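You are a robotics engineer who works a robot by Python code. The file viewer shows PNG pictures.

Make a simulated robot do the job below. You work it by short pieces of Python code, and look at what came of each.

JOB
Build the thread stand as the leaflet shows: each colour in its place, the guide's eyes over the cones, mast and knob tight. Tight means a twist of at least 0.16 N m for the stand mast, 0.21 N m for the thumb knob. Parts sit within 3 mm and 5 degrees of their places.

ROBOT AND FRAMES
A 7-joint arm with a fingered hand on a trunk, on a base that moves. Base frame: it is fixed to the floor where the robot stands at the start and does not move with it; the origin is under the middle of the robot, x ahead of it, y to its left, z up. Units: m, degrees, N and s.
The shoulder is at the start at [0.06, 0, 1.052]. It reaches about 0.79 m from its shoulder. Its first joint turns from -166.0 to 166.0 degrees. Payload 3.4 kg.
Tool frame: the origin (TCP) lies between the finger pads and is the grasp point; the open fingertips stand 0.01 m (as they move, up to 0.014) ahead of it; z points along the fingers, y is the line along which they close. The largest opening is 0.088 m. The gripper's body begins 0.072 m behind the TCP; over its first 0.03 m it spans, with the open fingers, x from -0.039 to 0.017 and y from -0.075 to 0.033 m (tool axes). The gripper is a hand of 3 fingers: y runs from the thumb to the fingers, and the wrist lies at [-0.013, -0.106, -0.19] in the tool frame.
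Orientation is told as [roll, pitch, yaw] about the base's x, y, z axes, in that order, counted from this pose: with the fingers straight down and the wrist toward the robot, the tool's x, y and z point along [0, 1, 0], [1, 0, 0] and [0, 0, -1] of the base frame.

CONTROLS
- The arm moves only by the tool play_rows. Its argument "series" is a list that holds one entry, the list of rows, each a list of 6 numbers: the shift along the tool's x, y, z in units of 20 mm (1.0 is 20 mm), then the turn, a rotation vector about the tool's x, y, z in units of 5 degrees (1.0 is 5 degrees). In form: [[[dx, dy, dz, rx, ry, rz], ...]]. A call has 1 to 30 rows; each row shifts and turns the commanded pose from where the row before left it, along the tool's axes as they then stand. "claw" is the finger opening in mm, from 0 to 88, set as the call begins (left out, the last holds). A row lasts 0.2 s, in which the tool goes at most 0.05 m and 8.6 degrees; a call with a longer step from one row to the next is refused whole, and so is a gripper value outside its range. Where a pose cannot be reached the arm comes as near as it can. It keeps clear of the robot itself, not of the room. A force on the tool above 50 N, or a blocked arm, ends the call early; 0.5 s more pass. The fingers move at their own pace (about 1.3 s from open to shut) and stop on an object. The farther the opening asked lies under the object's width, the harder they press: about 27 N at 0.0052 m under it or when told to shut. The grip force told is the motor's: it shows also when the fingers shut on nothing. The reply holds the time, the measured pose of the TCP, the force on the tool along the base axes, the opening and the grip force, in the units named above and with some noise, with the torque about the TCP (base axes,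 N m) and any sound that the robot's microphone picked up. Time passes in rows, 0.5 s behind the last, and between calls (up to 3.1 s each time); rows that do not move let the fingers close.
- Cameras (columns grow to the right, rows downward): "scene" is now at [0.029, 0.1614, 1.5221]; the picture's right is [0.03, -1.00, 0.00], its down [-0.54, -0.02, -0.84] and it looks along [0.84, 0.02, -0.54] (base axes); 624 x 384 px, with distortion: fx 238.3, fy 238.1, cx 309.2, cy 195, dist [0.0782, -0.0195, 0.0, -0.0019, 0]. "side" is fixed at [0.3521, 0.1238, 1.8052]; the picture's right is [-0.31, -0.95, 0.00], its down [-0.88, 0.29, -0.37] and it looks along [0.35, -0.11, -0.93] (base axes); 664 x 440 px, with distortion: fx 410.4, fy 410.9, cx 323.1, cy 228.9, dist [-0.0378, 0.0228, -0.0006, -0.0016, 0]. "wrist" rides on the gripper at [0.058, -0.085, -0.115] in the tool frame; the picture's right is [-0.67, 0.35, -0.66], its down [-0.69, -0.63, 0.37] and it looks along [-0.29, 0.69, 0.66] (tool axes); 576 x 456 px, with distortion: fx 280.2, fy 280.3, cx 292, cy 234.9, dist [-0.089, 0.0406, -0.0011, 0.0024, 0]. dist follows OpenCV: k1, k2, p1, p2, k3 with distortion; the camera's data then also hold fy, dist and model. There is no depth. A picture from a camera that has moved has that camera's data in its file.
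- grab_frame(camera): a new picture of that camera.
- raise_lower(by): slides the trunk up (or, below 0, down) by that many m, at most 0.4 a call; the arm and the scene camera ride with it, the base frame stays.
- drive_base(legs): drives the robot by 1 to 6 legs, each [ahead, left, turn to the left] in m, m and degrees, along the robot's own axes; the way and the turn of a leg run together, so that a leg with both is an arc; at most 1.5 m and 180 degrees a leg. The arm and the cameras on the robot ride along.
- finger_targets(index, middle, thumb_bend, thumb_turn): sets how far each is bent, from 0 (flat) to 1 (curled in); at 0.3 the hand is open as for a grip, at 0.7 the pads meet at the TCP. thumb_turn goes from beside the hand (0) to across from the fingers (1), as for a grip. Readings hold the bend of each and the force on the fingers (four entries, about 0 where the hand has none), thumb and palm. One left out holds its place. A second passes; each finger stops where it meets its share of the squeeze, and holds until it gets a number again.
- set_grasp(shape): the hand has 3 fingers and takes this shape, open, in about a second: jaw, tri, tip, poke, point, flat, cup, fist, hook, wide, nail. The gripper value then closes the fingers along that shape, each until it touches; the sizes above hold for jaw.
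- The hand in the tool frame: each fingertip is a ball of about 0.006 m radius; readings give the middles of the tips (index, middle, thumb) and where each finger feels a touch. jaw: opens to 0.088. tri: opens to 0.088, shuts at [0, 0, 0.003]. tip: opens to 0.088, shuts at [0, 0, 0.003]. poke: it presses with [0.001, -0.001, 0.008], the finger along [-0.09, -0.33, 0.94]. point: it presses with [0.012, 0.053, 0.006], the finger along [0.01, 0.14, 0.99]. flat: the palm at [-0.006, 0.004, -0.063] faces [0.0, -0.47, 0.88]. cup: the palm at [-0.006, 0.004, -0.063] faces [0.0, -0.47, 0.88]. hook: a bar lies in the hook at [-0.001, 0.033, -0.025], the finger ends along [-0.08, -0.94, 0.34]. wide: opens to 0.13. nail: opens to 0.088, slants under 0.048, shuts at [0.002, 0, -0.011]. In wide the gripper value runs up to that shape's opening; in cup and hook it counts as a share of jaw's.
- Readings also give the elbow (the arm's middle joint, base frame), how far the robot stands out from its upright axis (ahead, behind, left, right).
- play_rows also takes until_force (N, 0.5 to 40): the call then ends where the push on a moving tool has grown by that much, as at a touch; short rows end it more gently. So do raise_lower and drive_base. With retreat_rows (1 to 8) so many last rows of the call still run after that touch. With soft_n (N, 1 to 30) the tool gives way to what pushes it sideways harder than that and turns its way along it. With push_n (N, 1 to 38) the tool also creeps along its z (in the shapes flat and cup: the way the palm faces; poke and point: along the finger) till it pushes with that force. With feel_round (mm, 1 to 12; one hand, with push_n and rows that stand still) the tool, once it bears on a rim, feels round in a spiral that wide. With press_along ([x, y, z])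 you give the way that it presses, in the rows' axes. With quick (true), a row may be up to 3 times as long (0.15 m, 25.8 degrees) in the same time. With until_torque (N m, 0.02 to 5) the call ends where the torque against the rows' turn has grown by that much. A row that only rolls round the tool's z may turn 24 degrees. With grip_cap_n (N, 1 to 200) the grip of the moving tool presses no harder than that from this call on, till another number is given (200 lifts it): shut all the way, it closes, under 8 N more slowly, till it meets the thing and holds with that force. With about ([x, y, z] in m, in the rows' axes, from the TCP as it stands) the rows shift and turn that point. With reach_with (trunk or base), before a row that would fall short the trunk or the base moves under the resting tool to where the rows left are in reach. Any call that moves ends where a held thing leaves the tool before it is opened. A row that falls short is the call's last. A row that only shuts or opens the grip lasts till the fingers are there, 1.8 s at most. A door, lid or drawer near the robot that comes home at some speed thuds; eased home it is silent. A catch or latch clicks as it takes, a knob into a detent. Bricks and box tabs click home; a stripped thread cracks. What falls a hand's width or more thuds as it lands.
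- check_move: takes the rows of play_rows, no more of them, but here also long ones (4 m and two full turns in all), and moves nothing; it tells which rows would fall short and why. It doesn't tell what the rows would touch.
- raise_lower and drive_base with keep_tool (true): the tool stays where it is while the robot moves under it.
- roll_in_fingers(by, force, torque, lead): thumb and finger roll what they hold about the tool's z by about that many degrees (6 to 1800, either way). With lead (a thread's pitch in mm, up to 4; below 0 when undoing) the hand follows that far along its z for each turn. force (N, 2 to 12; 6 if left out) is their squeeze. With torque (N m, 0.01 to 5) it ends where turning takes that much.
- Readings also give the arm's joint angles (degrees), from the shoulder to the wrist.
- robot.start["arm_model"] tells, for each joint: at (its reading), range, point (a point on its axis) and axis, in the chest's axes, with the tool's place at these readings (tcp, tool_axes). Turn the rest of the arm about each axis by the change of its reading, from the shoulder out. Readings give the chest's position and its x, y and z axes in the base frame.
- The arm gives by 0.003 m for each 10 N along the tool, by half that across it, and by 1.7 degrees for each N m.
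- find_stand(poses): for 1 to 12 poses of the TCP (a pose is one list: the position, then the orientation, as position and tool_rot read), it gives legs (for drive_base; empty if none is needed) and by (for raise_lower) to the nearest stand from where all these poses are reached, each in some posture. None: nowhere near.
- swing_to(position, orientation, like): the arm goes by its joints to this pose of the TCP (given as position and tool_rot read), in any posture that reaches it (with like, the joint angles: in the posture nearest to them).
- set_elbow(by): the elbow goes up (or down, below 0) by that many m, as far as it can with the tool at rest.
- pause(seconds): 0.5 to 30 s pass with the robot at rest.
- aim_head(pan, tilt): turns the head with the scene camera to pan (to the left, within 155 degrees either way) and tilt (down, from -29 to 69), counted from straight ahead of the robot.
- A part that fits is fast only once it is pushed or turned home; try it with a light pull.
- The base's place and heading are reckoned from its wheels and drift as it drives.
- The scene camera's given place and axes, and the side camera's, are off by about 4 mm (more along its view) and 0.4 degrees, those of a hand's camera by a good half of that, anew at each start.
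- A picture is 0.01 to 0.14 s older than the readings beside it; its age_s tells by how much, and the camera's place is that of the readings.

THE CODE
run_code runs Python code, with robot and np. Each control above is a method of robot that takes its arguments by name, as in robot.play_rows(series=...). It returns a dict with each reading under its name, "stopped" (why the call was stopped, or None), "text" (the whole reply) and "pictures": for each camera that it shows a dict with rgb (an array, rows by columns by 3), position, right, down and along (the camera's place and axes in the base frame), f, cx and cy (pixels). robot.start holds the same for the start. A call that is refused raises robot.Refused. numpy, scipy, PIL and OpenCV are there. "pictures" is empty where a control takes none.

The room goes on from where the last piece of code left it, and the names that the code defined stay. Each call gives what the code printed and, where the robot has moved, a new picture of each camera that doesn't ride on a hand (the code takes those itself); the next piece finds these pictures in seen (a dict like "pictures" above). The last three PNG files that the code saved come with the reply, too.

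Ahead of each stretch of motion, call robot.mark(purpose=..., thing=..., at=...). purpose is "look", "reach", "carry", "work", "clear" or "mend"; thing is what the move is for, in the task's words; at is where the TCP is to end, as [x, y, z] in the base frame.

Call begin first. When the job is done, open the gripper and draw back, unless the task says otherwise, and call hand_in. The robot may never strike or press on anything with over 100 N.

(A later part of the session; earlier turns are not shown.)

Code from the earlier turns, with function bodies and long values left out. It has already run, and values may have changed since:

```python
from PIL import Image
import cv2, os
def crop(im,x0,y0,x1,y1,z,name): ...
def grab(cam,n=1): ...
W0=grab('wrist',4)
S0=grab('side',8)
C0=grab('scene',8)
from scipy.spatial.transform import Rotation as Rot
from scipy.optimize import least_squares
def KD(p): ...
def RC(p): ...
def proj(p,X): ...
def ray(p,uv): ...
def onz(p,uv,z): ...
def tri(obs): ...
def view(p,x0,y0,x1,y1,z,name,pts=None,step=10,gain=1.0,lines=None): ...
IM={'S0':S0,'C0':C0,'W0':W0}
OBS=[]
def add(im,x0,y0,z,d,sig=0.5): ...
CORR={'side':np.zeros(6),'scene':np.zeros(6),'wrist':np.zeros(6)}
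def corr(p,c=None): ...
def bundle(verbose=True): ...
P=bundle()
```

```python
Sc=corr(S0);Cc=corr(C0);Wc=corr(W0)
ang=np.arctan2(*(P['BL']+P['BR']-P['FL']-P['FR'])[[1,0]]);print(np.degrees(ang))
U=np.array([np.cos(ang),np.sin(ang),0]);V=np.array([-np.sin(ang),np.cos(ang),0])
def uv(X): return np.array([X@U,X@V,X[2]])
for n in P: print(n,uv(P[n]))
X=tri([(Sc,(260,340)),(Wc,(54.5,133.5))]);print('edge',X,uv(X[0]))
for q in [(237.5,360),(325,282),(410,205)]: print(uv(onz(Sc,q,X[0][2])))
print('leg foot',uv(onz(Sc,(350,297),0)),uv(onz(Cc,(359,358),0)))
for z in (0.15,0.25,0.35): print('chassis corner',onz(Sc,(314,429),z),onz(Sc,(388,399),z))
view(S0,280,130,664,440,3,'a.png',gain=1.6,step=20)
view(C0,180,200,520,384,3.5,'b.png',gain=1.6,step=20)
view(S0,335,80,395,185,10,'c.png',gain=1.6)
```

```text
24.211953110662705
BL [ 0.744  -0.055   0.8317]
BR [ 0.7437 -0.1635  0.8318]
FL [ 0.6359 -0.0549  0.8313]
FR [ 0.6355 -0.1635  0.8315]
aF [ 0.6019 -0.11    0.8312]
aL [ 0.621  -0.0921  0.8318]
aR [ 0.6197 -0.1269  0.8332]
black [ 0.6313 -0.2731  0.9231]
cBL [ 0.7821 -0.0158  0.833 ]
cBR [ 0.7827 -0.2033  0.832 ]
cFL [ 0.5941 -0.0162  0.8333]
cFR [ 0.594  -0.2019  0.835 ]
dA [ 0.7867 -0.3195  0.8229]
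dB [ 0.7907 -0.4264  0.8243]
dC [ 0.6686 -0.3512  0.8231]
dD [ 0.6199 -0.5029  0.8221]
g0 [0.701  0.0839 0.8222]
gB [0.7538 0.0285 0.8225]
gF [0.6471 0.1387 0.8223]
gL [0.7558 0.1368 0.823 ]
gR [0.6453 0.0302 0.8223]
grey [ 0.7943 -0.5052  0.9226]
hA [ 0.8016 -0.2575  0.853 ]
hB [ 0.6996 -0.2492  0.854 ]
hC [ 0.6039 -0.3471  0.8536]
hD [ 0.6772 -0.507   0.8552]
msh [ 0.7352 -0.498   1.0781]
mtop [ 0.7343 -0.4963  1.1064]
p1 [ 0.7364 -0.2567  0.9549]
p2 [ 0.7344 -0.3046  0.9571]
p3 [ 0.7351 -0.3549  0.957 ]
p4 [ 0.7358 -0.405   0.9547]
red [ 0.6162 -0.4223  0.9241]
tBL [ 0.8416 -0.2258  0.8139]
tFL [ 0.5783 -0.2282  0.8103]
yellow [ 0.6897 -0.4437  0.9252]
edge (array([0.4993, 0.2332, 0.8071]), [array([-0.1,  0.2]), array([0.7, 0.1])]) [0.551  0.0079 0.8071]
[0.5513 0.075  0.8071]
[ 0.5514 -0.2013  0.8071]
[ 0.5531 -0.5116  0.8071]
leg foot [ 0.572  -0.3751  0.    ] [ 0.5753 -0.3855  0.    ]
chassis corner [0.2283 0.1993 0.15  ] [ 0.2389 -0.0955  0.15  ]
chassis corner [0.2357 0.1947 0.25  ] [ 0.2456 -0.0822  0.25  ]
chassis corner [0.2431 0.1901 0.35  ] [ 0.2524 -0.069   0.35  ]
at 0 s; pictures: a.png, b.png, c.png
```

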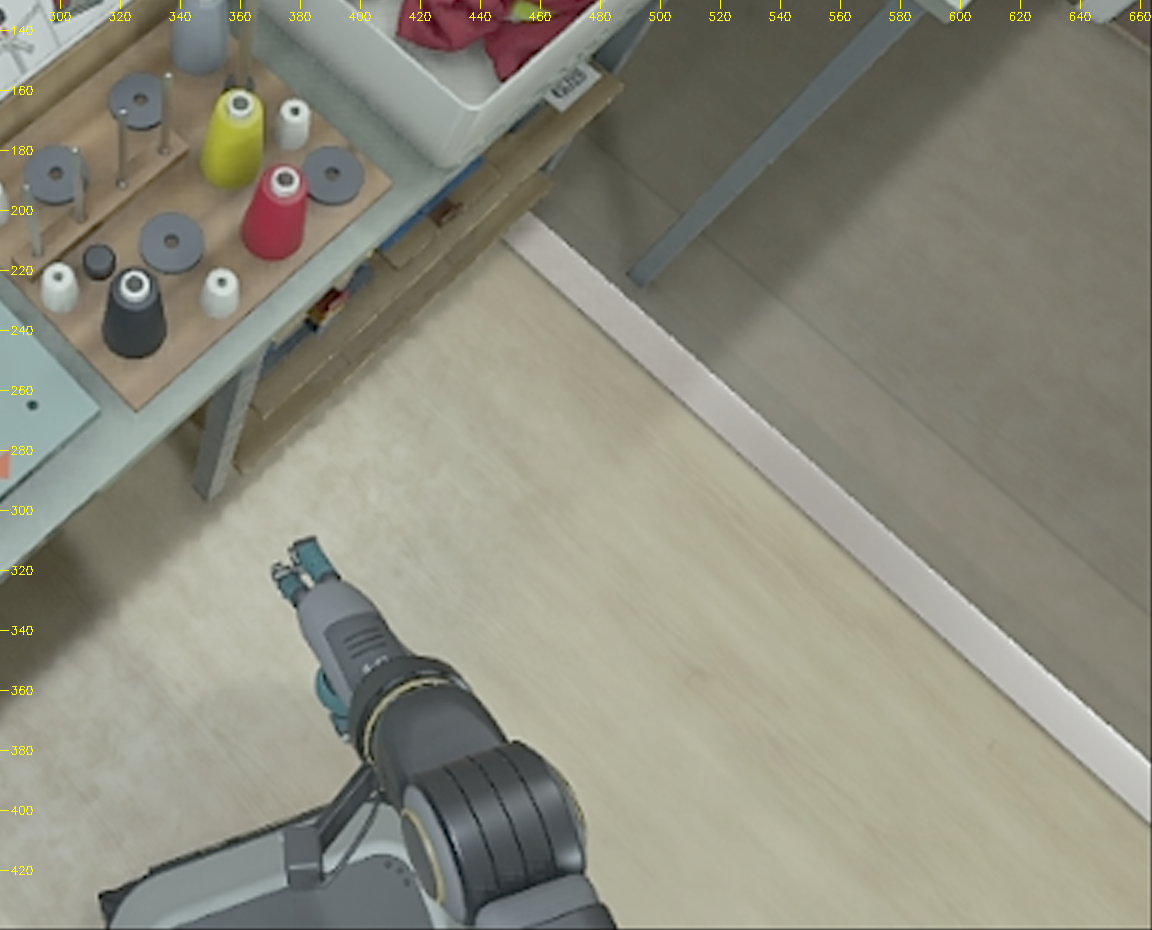

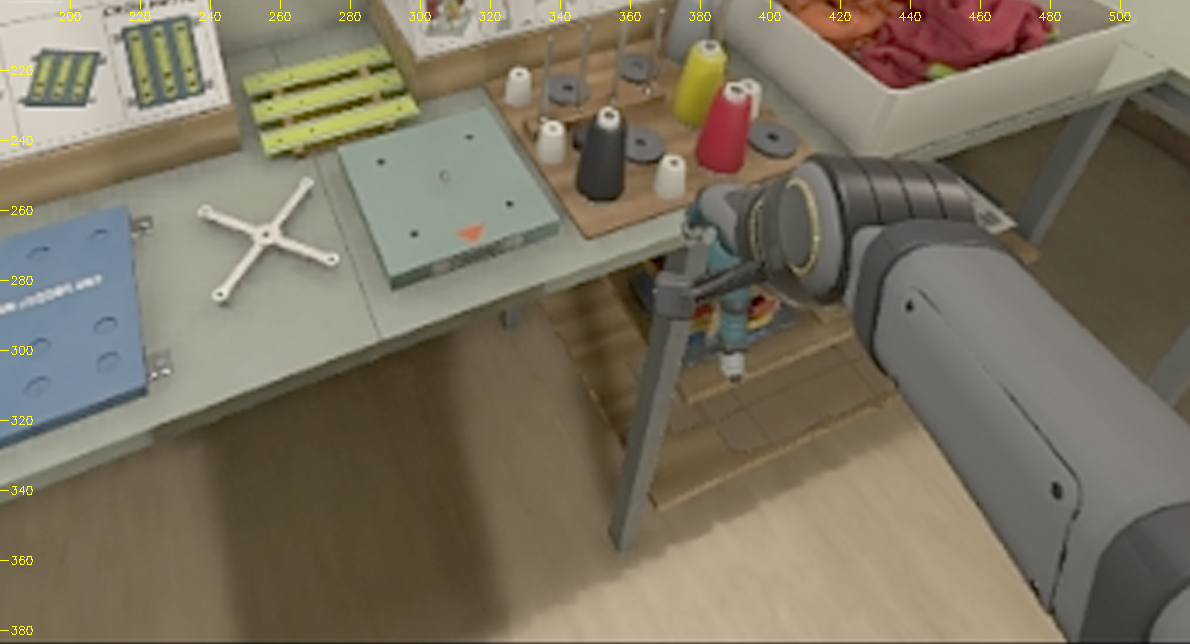

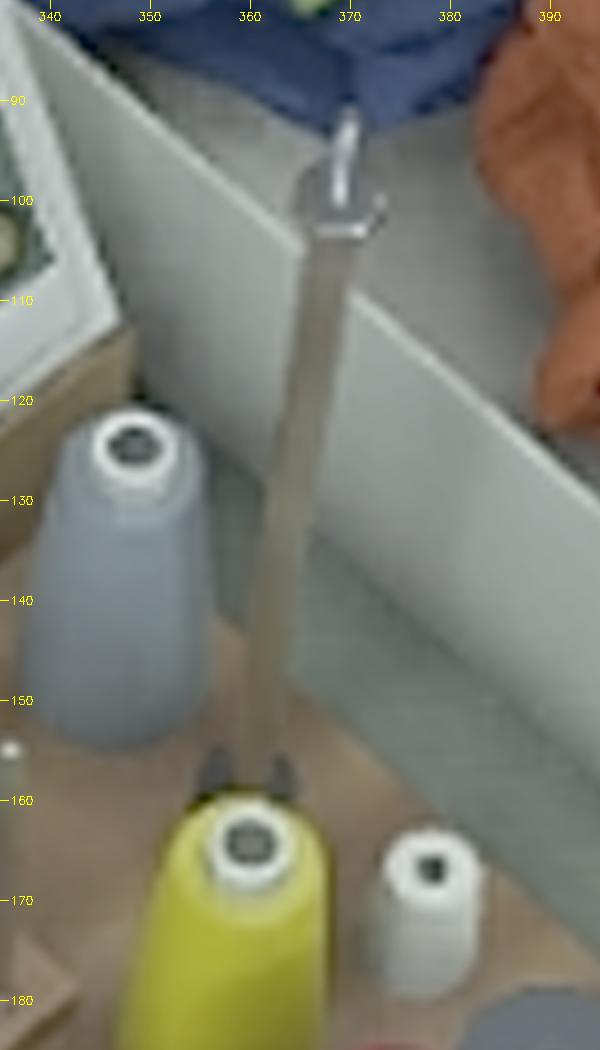

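```python
AM=robot.start['arm_model']
R0=np.array([[0,1,0],[1,0,0],[0,0,-1.]]).T
def Rof(rpy): return Rot.from_euler('xyz',rpy,degrees=True).as_matrix()@R0
def rpyof(R): return Rot.from_matrix(R@R0.T).as_euler('xyz',degrees=True)
def fk(q,allp=False):
    R=np.eye(3);t=np.zeros(3);pts=[];axs=[]
    for i in range(7):
        a=np.array(AM['axis'][i]);a=a/np.linalg.norm(a);p=np.array(AM['point'][i])
        pts.append(R@p+t);axs.append(R@a)
        Ri=Rot.from_rotvec(a*np.radians(q[i]-AM['at'][i])).as_matrix()
        t=R@(p-Ri@p)+t;R=R@Ri
    X=R@np.array(AM['tcp'])+t;Rt=R@np.array(AM['tool_axes']).T
    return (X,Rt,np.array(pts),np.array(axs)) if allp else (X,Rt)
RG=np.array(AM['range'])
def ik(X,R,q0,it=80):
    q=np.array(q0,float)
    for _ in range(it):
        x,r,pts,axs=fk(q,True)
        e=np.r_[X-x,0.2*Rot.from_matrix(R@r.T).as_rotvec()]
        J=np.vstack([np.cross(axs,x-pts).T,0.2*axs.T])
        Ji=J.T@np.linalg.inv(J@J.T+1e-4*np.eye(6))
        dq=Ji@e+(np.eye(7)-Ji@J)@(np.radians([0,0,-q[2],0,0,0,0])*0.05)
        dq*=min(1,0.25/np.abs(dq).max())
        q=np.clip(q+np.degrees(dq),RG[:,0],RG[:,1])
    return q,np.linalg.norm(e)
def Rw(yaw,tilt=0,pitch=0):
    # in a frame with x ahead: tilt>0 leans the hand's body toward tool -x
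    return Rot.from_euler('z',yaw,degrees=True).as_matrix()@R0@Rot.from_euler('y',tilt,degrees=True).as_matrix()@Rot.from_euler('x',pitch,degrees=True).as_matrix()
print(Rw(0,25))
poses=[('mast',(.735,-.498,1.06),-15,0),('mastup',(.735,-.498,1.22),-15,0),('mastc+',(.69,-.109,1.09),60,0),('mastc-',(.69,-.109,1.09),-70,0),
('BL',(.744,-.055,1.07),-45,0),('BLlow',(.744,-.055,.84),-45,25),('BR',(.744,-.163,1.07),45,0),('BRlow',(.744,-.163,.84),60,25),('FR',(.636,-.163,.84),0,25),('FL',(.636,-.055,.84),-45,25),
('guide',(.701,.084,.818),0,0),('guidetop',(.69,-.109,1.16),0,0),('grey',(.794,-.505,.9),-15,0),('dB',(.79,-.426,.82),-30,25),('dD',(.62,-.503,.82),-30,25),('dD2',(.62,-.503,.82),20,25),('hA',(.80,-.257,.84),0,25)]
for su,sv in [(.2,-.24),(.24,-.24),(.24,-.2)]:
    print(su,sv)
    for n,X,yw,tl in poses:
        q,e=ik(np.array(X)-[su,sv,1.052],Rw(yw,tl),AM['at'])
        print('  ',n,q.round(0),round(e,4))
```

```text
[[ 0.      1.      0.    ]
 [ 0.9063  0.      0.4226]
 [ 0.4226  0.     -0.9063]]
0.2 -0.24
   mast [ 29.  22.  -6.  80.  19.  44. -28.] 0.0
   mastup [ 32.  33.  -4.  32.  14.  79. -18.] 0.0
   mastc+ [ -9.  10.  -4.  91.  35.  61. -68.] 0.0
   mastc- [-27.  22.   6.  74. -38.  92. 103.] 0.0
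   BL [-29.  30.   5.  67. -39.  78.  85.] 0.0
   BLlow [-23.  38.   7. 107. -90.  33. 160.] 0.0
   BR [ -2.  16.  -4.  86.  33.  55. -60.] 0.0
   BRlow [  4.  59.  -5.  67.  52.  71. -83.] 0.0
   FR [ -99.  -84. -101.  138.   57.  -43. -100.] 0.0054
   FL [ 81. -49. 118. 129.  20.   4.  89.] 0.0001
   guide [-38.  47.   7.  88. -65.  32.  95.] 0.0
   guidetop [-18.  -0.   2.  89. -15.  56.  25.] 0.0
   grey [ 25.  45.  -8.  75.  31.  27. -38.] 0.0
   dB [ 26.  48.  -3.  91.  90.  20. -72.] 0.0
   dD [ -81.  -54. -127.  114.   -4.    6.  -26.] 0.0001
   dD2 [ -85.  -84. -102.   79.  -43.   65.  -43.] 0.0375
   hA [ 12.  45.  -3.  92.  77.  31. -70.] 0.0
0.24 -0.24
   mast [ 31.  15.  -6.  90.  22.  42. -33.] 0.0
   mastup [ 34.  20.  -4.  53.  15.  73. -22.] 0.0
   mastc+ [-10.   1.  -5. 101.  35.  59. -68.] 0.0
   mastc- [-28.  14.   7.  85. -37.  91. 107.] 0.0
   BL [-31.  21.   6.  79. -40.  77.  89.] 0.0
   BLlow [-21.  33.  13. 116. -95.  37. 168.] 0.0
   BR [ -3.   8.  -4.  97.  34.  53. -62.] 0.0
   BRlow [  3.  50.  -6.  82.  54.  67. -90.] 0.0
   FR [-100.  -57. -107.  147.   41.  -25.  -66.] 0.0
   FL [ 70. -50. 114. 136.  28.   5.  86.] 0.0001
   guide [-40.  43.   9.  97. -72.  33. 105.] 0.0
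   guidetop [-19.  -8.   3.  98. -16.  56.  27.] 0.0
   grey [ 27.  38.  -8.  87.  39.  24. -48.] 0.0
   dB [ 27.  43.  -5. 102. 102.  23. -85.] 0.0
   dD [ -71.  -54. -123.  120.  -11.    7.  -25.] 0.0
   dD2 [ -76.  -84. -102.   87.  -44.   65.  -43.] 0.0301
   hA [ 12.  39.  -4. 103.  86.  31. -81.] 0.0
0.24 -0.2
   mast [ 35.  20.  -7.  82.  25.  46. -39.] 0.0
   mastup [ 38.  29.  -5.  39.  18.  78. -25.] 0.0
   mastc+ [ -5.   0.  -6. 102.  36.  63. -74.] 0.0
   mastc- [-22.  10.   7.  91. -38.  87. 104.] 0.0
   BL [-26.  16.   5.  86. -40.  72.  87.] 0.0
   BLlow [104. -46. 126. 121. -41.   0. 136.] 0.0001
   BR [  2.   8.  -5.  96.  36.  56. -68.] 0.0
   BRlow [  8.  52.  -7.  80.  52.  70. -92.] 0.0
   FR [ -92.  -54. -108.  145.   44.  -16.  -73.] 0.0
   FL [ 74. -44. 114. 142.  14.  -2.  93.] 0.0001
   guide [-36.  38.   8. 105. -78.  29. 110.] 0.0
   guidetop [-13. -11.   2. 101. -11.  55.  19.] 0.0
   grey [ 31.  43.  -8.  79.  40.  29. -51.] 0.0
   dB [ 31.  46.  -6.  95.  92.  26. -77.] 0.0
   dD [ -67.  -64. -119.  111.  -35.   16.   -7.] 0.0
   dD2 [ -80.  -84. -101.   75.  -43.   71.  -49.] 0.0415
   hA [ 17.  41.  -5. 100.  81.  35. -79.] 0.0
at 0 s; pictures: none, as the robot has not moved
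```

```python
from scipy.spatial.transform import Slerp
def ikpath(X,R,q0,n=14):
    x0,r0=fk(q0);sl=Slerp([0,1],Rot.from_matrix([r0,R]));q=q0
    for t in np.linspace(0,1,n)[1:]:
        q,e=ik(x0+(X-x0)*t,sl(t).as_matrix(),q,it=6 if t<1 else 30)
    return q,e
poses+= [('FR0',(.636,-.163,.84),0,0),('FR+',(.636,-.163,.84),30,25),('FR-',(.636,-.163,.84),-30,25),('FL0',(.636,-.055,.84),0,25)]
for su,sv,sz in [(.22,-.23,1.052),(.22,-.23,0.95),(.18,-.23,0.98)]:
    print(su,sv,sz)
    for n,X,yw,tl in poses:
        q,e=ikpath(np.array(X)-[su,sv,sz],Rw(yw,tl),AM['at'])
        print('  ',n,q.round(0),round(e,4))
```

```text
0.22 -0.23 1.052
   mast [ 32.  20.  -5.  83.  21.  44. -32.] 0.0
   mastup [ 34.  28.  -5.  41.  16.  77. -21.] 0.0
   mastc+ [ -7.   5.  -4.  97.  35.  61. -69.] 0.0
   mastc- [-26.  17.   6.  81. -38.  91. 105.] 0.0
   BL [-29.  24.   5.  75. -39.  76.  87.] 0.0
   BLlow [-23.  34.   8. 113. -94.  33. 165.] 0.0
   BR [ -0.  12.  -3.  92.  34.  54. -62.] 0.0
   BRlow [  7.  54.  -2.  75.  49.  68. -86.] 0.0
   FR [  -6.   19.  -12.  142.  125.   32. -116.] 0.0
   FL [ 78. -47. 117. 134.  -4.   3. 113.] 0.0
   guide [-39.  44.   6.  95. -69.  30. 101.] 0.0
   guidetop [-15.  -5.   4.  95. -14.  56.  24.] 0.0
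   grey [ 28.  42.  -7.  79.  34.  26. -43.] 0.0
   dB [ 28.  46.  -3.  95.  94.  22. -77.] 0.0
   dD [ 44.  37. -13. 115.  94.  41. -98.] 0.0
   dD2 [ 49.  54.  -9.  80.  53.  71. -96.] 0.0
   hA [ 15.  43.  -2.  97.  79.  31. -75.] 0.0
   FR0 [   9.   14.   21.  142. -136.   17.  144.] 0.0
   FR+ [   6.   27.   -6.  127.   81.   44. -103.] 0.0
   FR- [ -0.  15.  10. 147.  20. -28.  26.] 0.015
   FL0 [-121.  -79. -102.  139.   45.  -51.  -71.] 0.0
0.22 -0.23 0.95
   mast [ 33.  21.  -5.  63.  16.  62. -25.] 0.0
   mastup [ 32.  30. -14.  24.  24.  88. -20.] 0.0433
   mastc+ [ -6.   7.  -3.  76.  31.  77. -58.] 0.0
   mastc- [-27.  21.   6.  57. -40. 107.  92.] 0.0
   BL [-30.  28.   4.  51. -38.  92.  74.] 0.0
   BLlow [-23.  19.   7. 112. -68.  35. 137.] 0.0
   BR [  0.  13.  -2.  72.  29.  71. -51.] 0.0
   BRlow [  7.  43.  -2.  74.  46.  76. -77.] 0.0
   FR [ -6.  -4. -11. 142.  79.  23. -67.] 0.0
   FL [ -8.   3.  33. 134. -71.  39. 150.] 0.0
   guide [-39.  31.   6.  94. -50.  37.  80.] 0.0
   guidetop [-17.   2.   3.  68. -12.  75.  19.] 0.0
   grey [ 29.  35.  -5.  72.  21.  39. -30.] 0.0
   dB [ 27.  32.  -5.  96.  64.  25. -45.] 0.0
   dD [ 45.  20. -12. 116.  72.  41. -74.] 0.0
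   dD2 [ 50.  42.  -8.  81.  48.  79. -87.] 0.0
   hA [ 14.  29.  -2.  96.  60.  36. -52.] 0.0
   FR0 [ -3.  -7.   9. 139. -29.  13.  39.] 0.0
   FR+ [  6.   9.  -6. 127.  63.  49. -79.] 0.0
   FR- [ 30. -14.  39. 147.  -1.  -0.  51.] 0.0098
   FL0 [-30.  -2. -12. 139.  93.   7. -63.] 0.0
0.18 -0.23 0.98
   mast [ 30.  29.  -4.  56.  15.  60. -22.] 0.0
   mastup [ 31.  38. -10.  17.  20.  86. -16.] 0.0443
   mastc+ [ -5.  15.  -2.  71.  32.  74. -60.] 0.0
   mastc- [-26.  29.   4.  51. -40. 104.  91.] 0.0
   BL [-29.  38.   3.  41. -38.  91.  72.] 0.0
   BLlow [-23.  29.   5. 104. -70.  32. 137.] 0.0
   BR [  1.  22.  -2.  65.  29.  69. -52.] 0.0
   BRlow [  7.  56.  -1.  57.  45.  78. -74.] 0.0
   FR [ -1.   9.  -6. 134.  92.  24. -80.] 0.0
   FL [-20.  14.  17. 128. -80.  37. 156.] 0.0
   guide [-37.  40.   5.  86. -50.  35.  77.] 0.0
   guidetop [-16.   8.   2.  66. -12.  70.  18.] 0.0
   grey [ 27.  45.  -6.  60.  20.  40. -26.] 0.0
   dB [ 25.  42.  -4.  85.  63.  24. -41.] 0.0
   dD [ 43.  28. -10. 110.  78.  37. -75.] 0.0
   dD2 [ 47.  50.  -7.  72.  50.  76. -84.] 0.0
   hA [ 13.  40.  -2.  85.  59.  35. -50.] 0.0
   FR0 [ -8.   6.   2. 132. -49.   9.  57.] 0.0
   FR+ [  7.  20.  -4. 118.  66.  47. -81.] 0.0
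   FR- [ 98. -13. 105. 140. -25.  -8.  77.] 0.0002
   FL0 [-19.  11.  -3. 131. 117.  11. -89.] 0.0
at 0 s; pictures: none, as the robot has not moved
```

```python
tgt=0.19*U-0.24*V
d=tgt[:2]-np.array([0.0024,0.0001]);h=ang/2
leg=np.array([[np.cos(h),np.sin(h)],[-np.sin(h),np.cos(h)]])@d/(np.sin(h)/h)
print(tgt,leg)
robot.mark(purpose='reach',thing='stand mast',at=(tgt+0.385*U+[0,0,1.041]).round(3).tolist())
r=robot.drive_base(legs=[[float(leg[0]),float(leg[1]),float(np.degrees(ang))]])
print(r['text']); LAST=r
def snap(tag,cams=('wrist','scene','side'),n=4):
    out=[]
    for c in cams:
        p=grab(c,n);p['cam']=c;k={'wrist':'W','scene':'C','side':'S'}[c]+str(tag);IM[k]=p;out.append(p)
    return out
W1,C1,S1=snap(1)
view(W1,0,0,576,456,2,'a.png',step=20)
```

```text
[ 0.2717 -0.141   0.    ] [ 0.2355 -0.1959]
clock: 2.2
position: [0.6291, 0.0157, 1.0413]
tool_rot: [-0.1, -0.1, 24.3]
ft_force: [-0.5, 0.5, 0.0]
ft_torque: [0.0, 0.0, -0.01]
gripper_width: 0.0878
gripper_force: 0.0
shape: jaw
bend: [0.3, 0.3, 0.3, 0.97]
finger forces: [0.0, 0.0, 0.0, 0.1, 0.1, 0.0]
fingertips: [[0.0057, 0.0485, 0.0018], [-0.0087, 0.0501, 0.0021], [0.0006, -0.05, 0.0012]]
joint angles: [-5.1, -26.0, -8.1, 135.0, -2.7, 33.8, -1.6]
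elbow: [0.2565, -0.1609, 1.3016]
trunk travel left (down, up): [-0.525, 0.065]
robot x, y, heading: [0.269, -0.1406, 24.1]
stands out: [0.45, 0.269, 0.277, 0.26]
chest position: [0.2726, -0.1392, 1.0519]
chest axes: [[0.9103, 0.4138, 0.0011], [-0.4138, 0.9103, -0.0006], [-0.0012, 0.0001, 1.0]]
head pan, tilt: [1.7, 33.0]
at 2 s; pictures: scene, side, a.png
```

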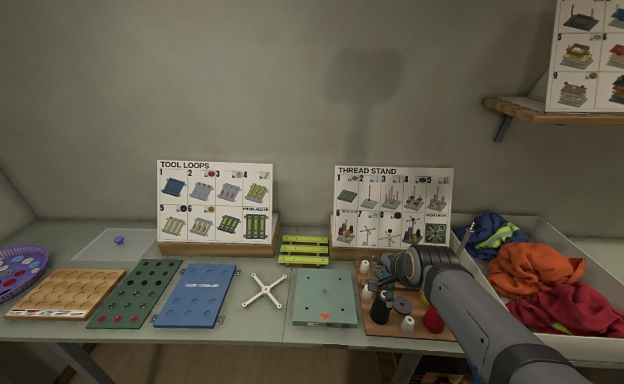

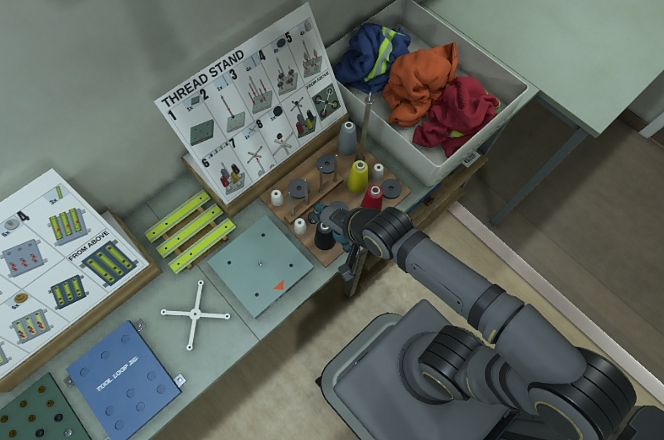

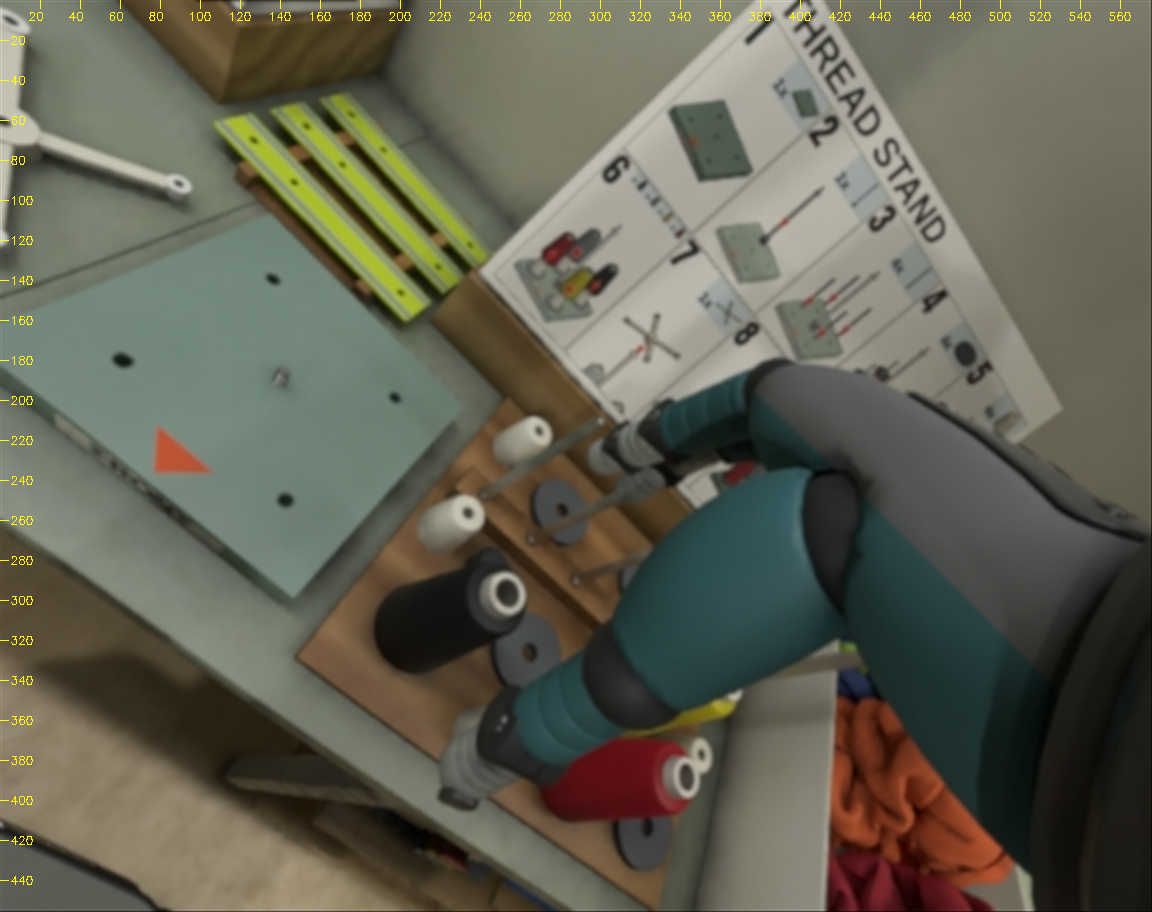

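```python
view(W1,0,90,260,340,4.5,'a.png')
view(W1,210,190,380,440,4.5,'b.png')
view(C1,235,225,480,345,5.5,'c.png')
```

```text
at 2 s; pictures: a.png, b.png, c.png
```

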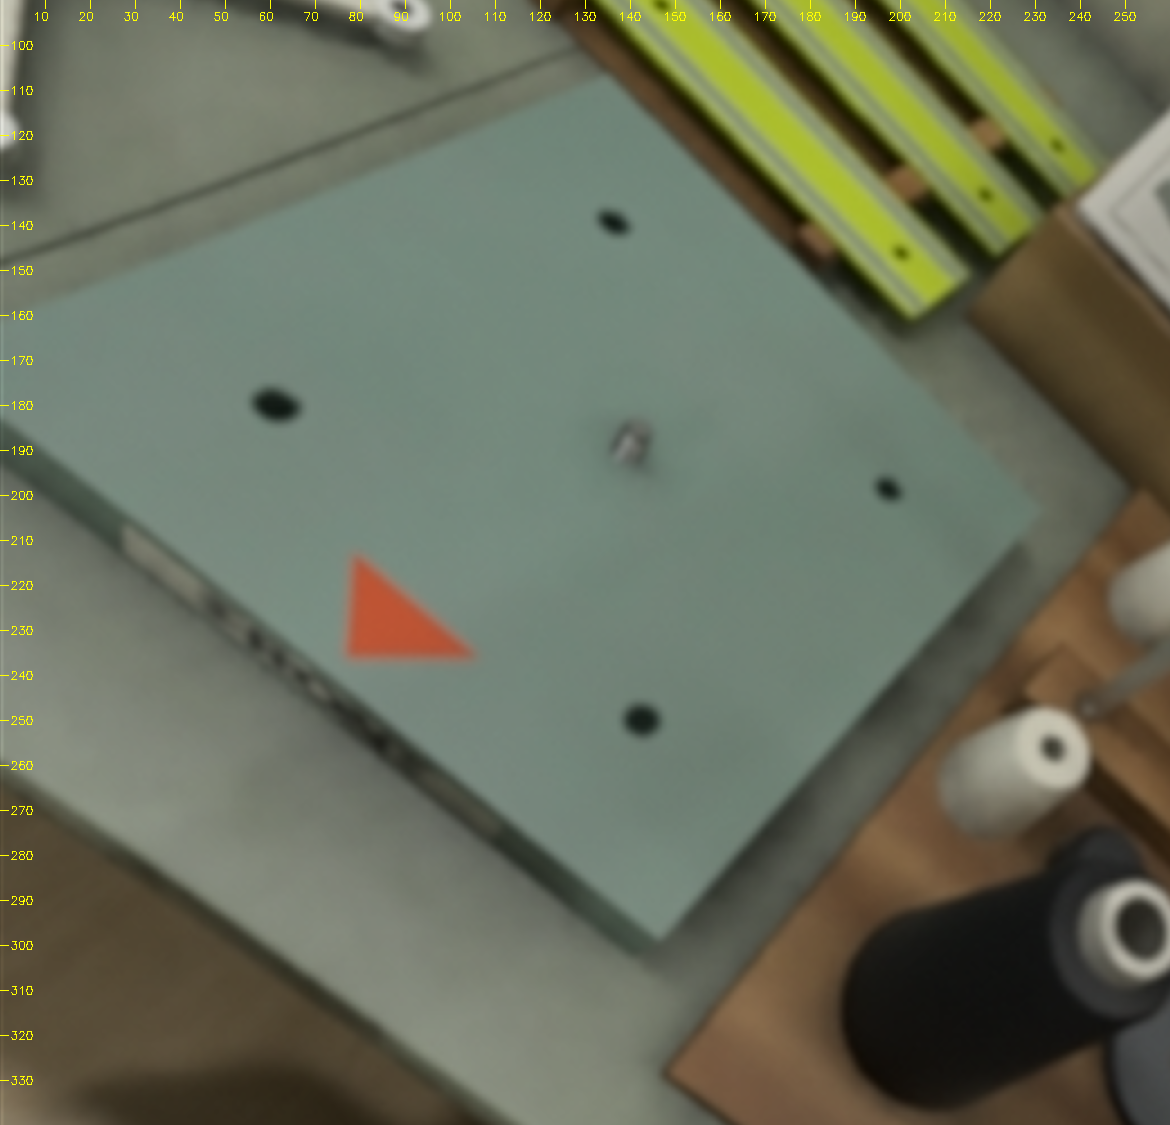

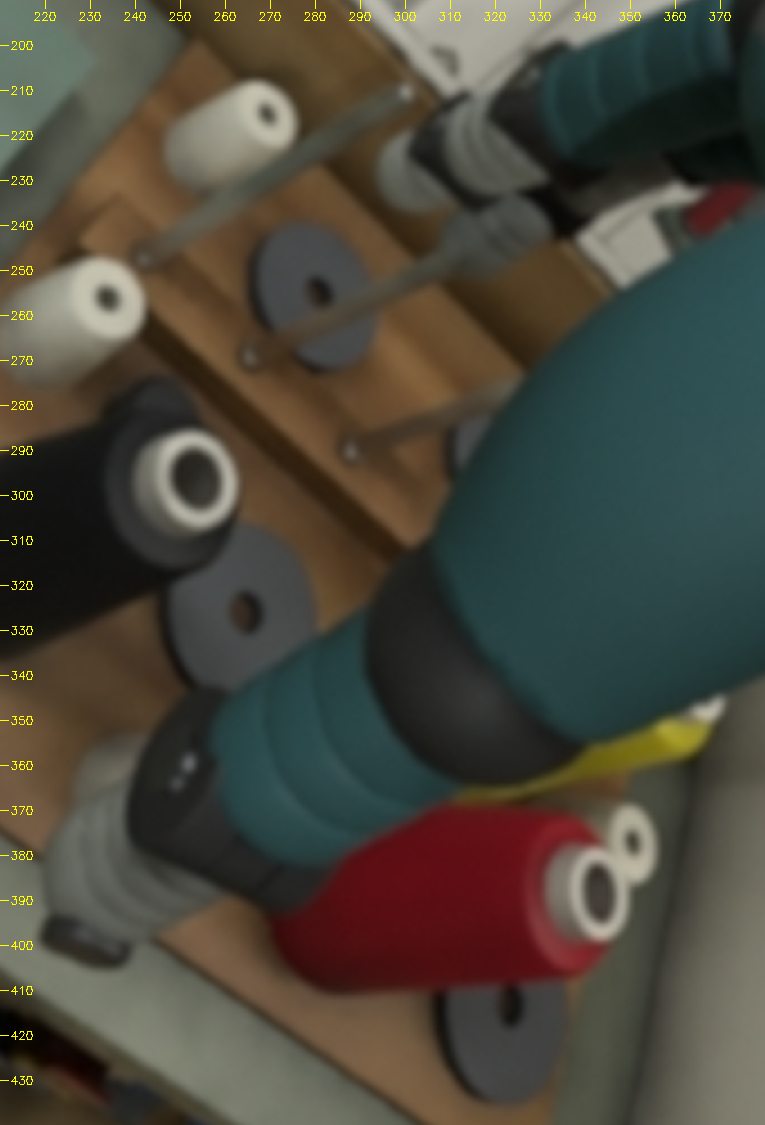

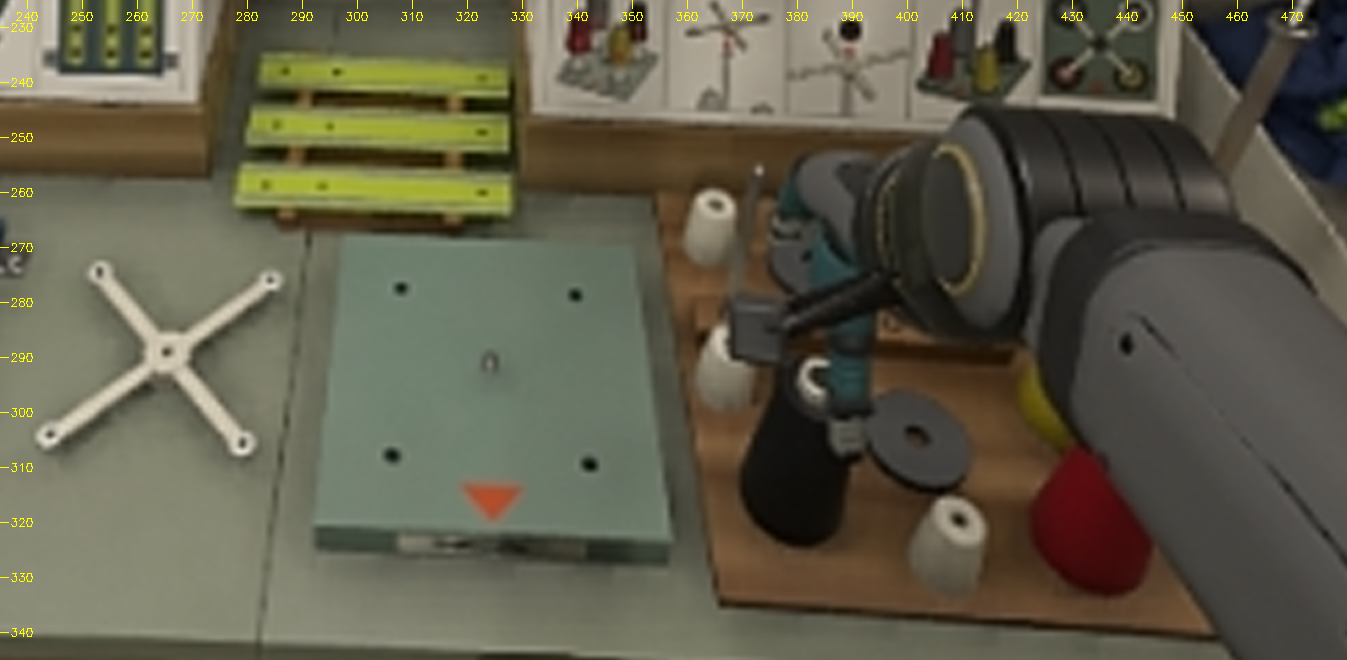

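```python
W1b=grab('wrist',10);W1b['cam']='wrist';C1b=grab('scene',12);C1b['cam']='scene'
# leaflet corners
TL=tri([(Sc,(154,101)),(Cc,(286.5,147.5))])[0];TR=tri([(Sc,(308.5,1.5)),(Cc,(370.5,135.5))])[0]
BLl=tri([(Sc,(227,204.5)),(Cc,(300,216.5))])[0];BRl=tri([(Sc,(347.3,112.5)),(Cc,(379,197))])[0]
print(uv(TL),uv(TR),uv(BLl),uv(BRl))
def rect(p,A,B,C,w,h):
    a,b=np.meshgrid(np.linspace(-.03,1.03,w),np.linspace(-.03,1.03,h))
    X=A+a[...,None]*(B-A)+b[...,None]*(C-A)
    m=proj(p,X.reshape(-1,3)).reshape(h,w,2).astype(np.float32)
    return cv2.remap(p['rgb'],m[...,0],m[...,1],cv2.INTER_CUBIC)
Image.fromarray(rect(corr(W1b),TL,TR,BLl,1400,950)).save('a.png')
Image.fromarray(rect(Sc,TL,TR,BLl,1400,950)).save('b.png')
Image.fromarray(rect(corr(C1b),TL,TR,BLl,1400,950)).save('c.png')
```

```text
[ 0.9962 -0.1412  1.1365] [ 0.9928 -0.554   1.1362] [ 0.8476 -0.1418  0.8785] [ 0.8468 -0.552   0.8787]
at 2 s; pictures: a.png, b.png, c.png
```

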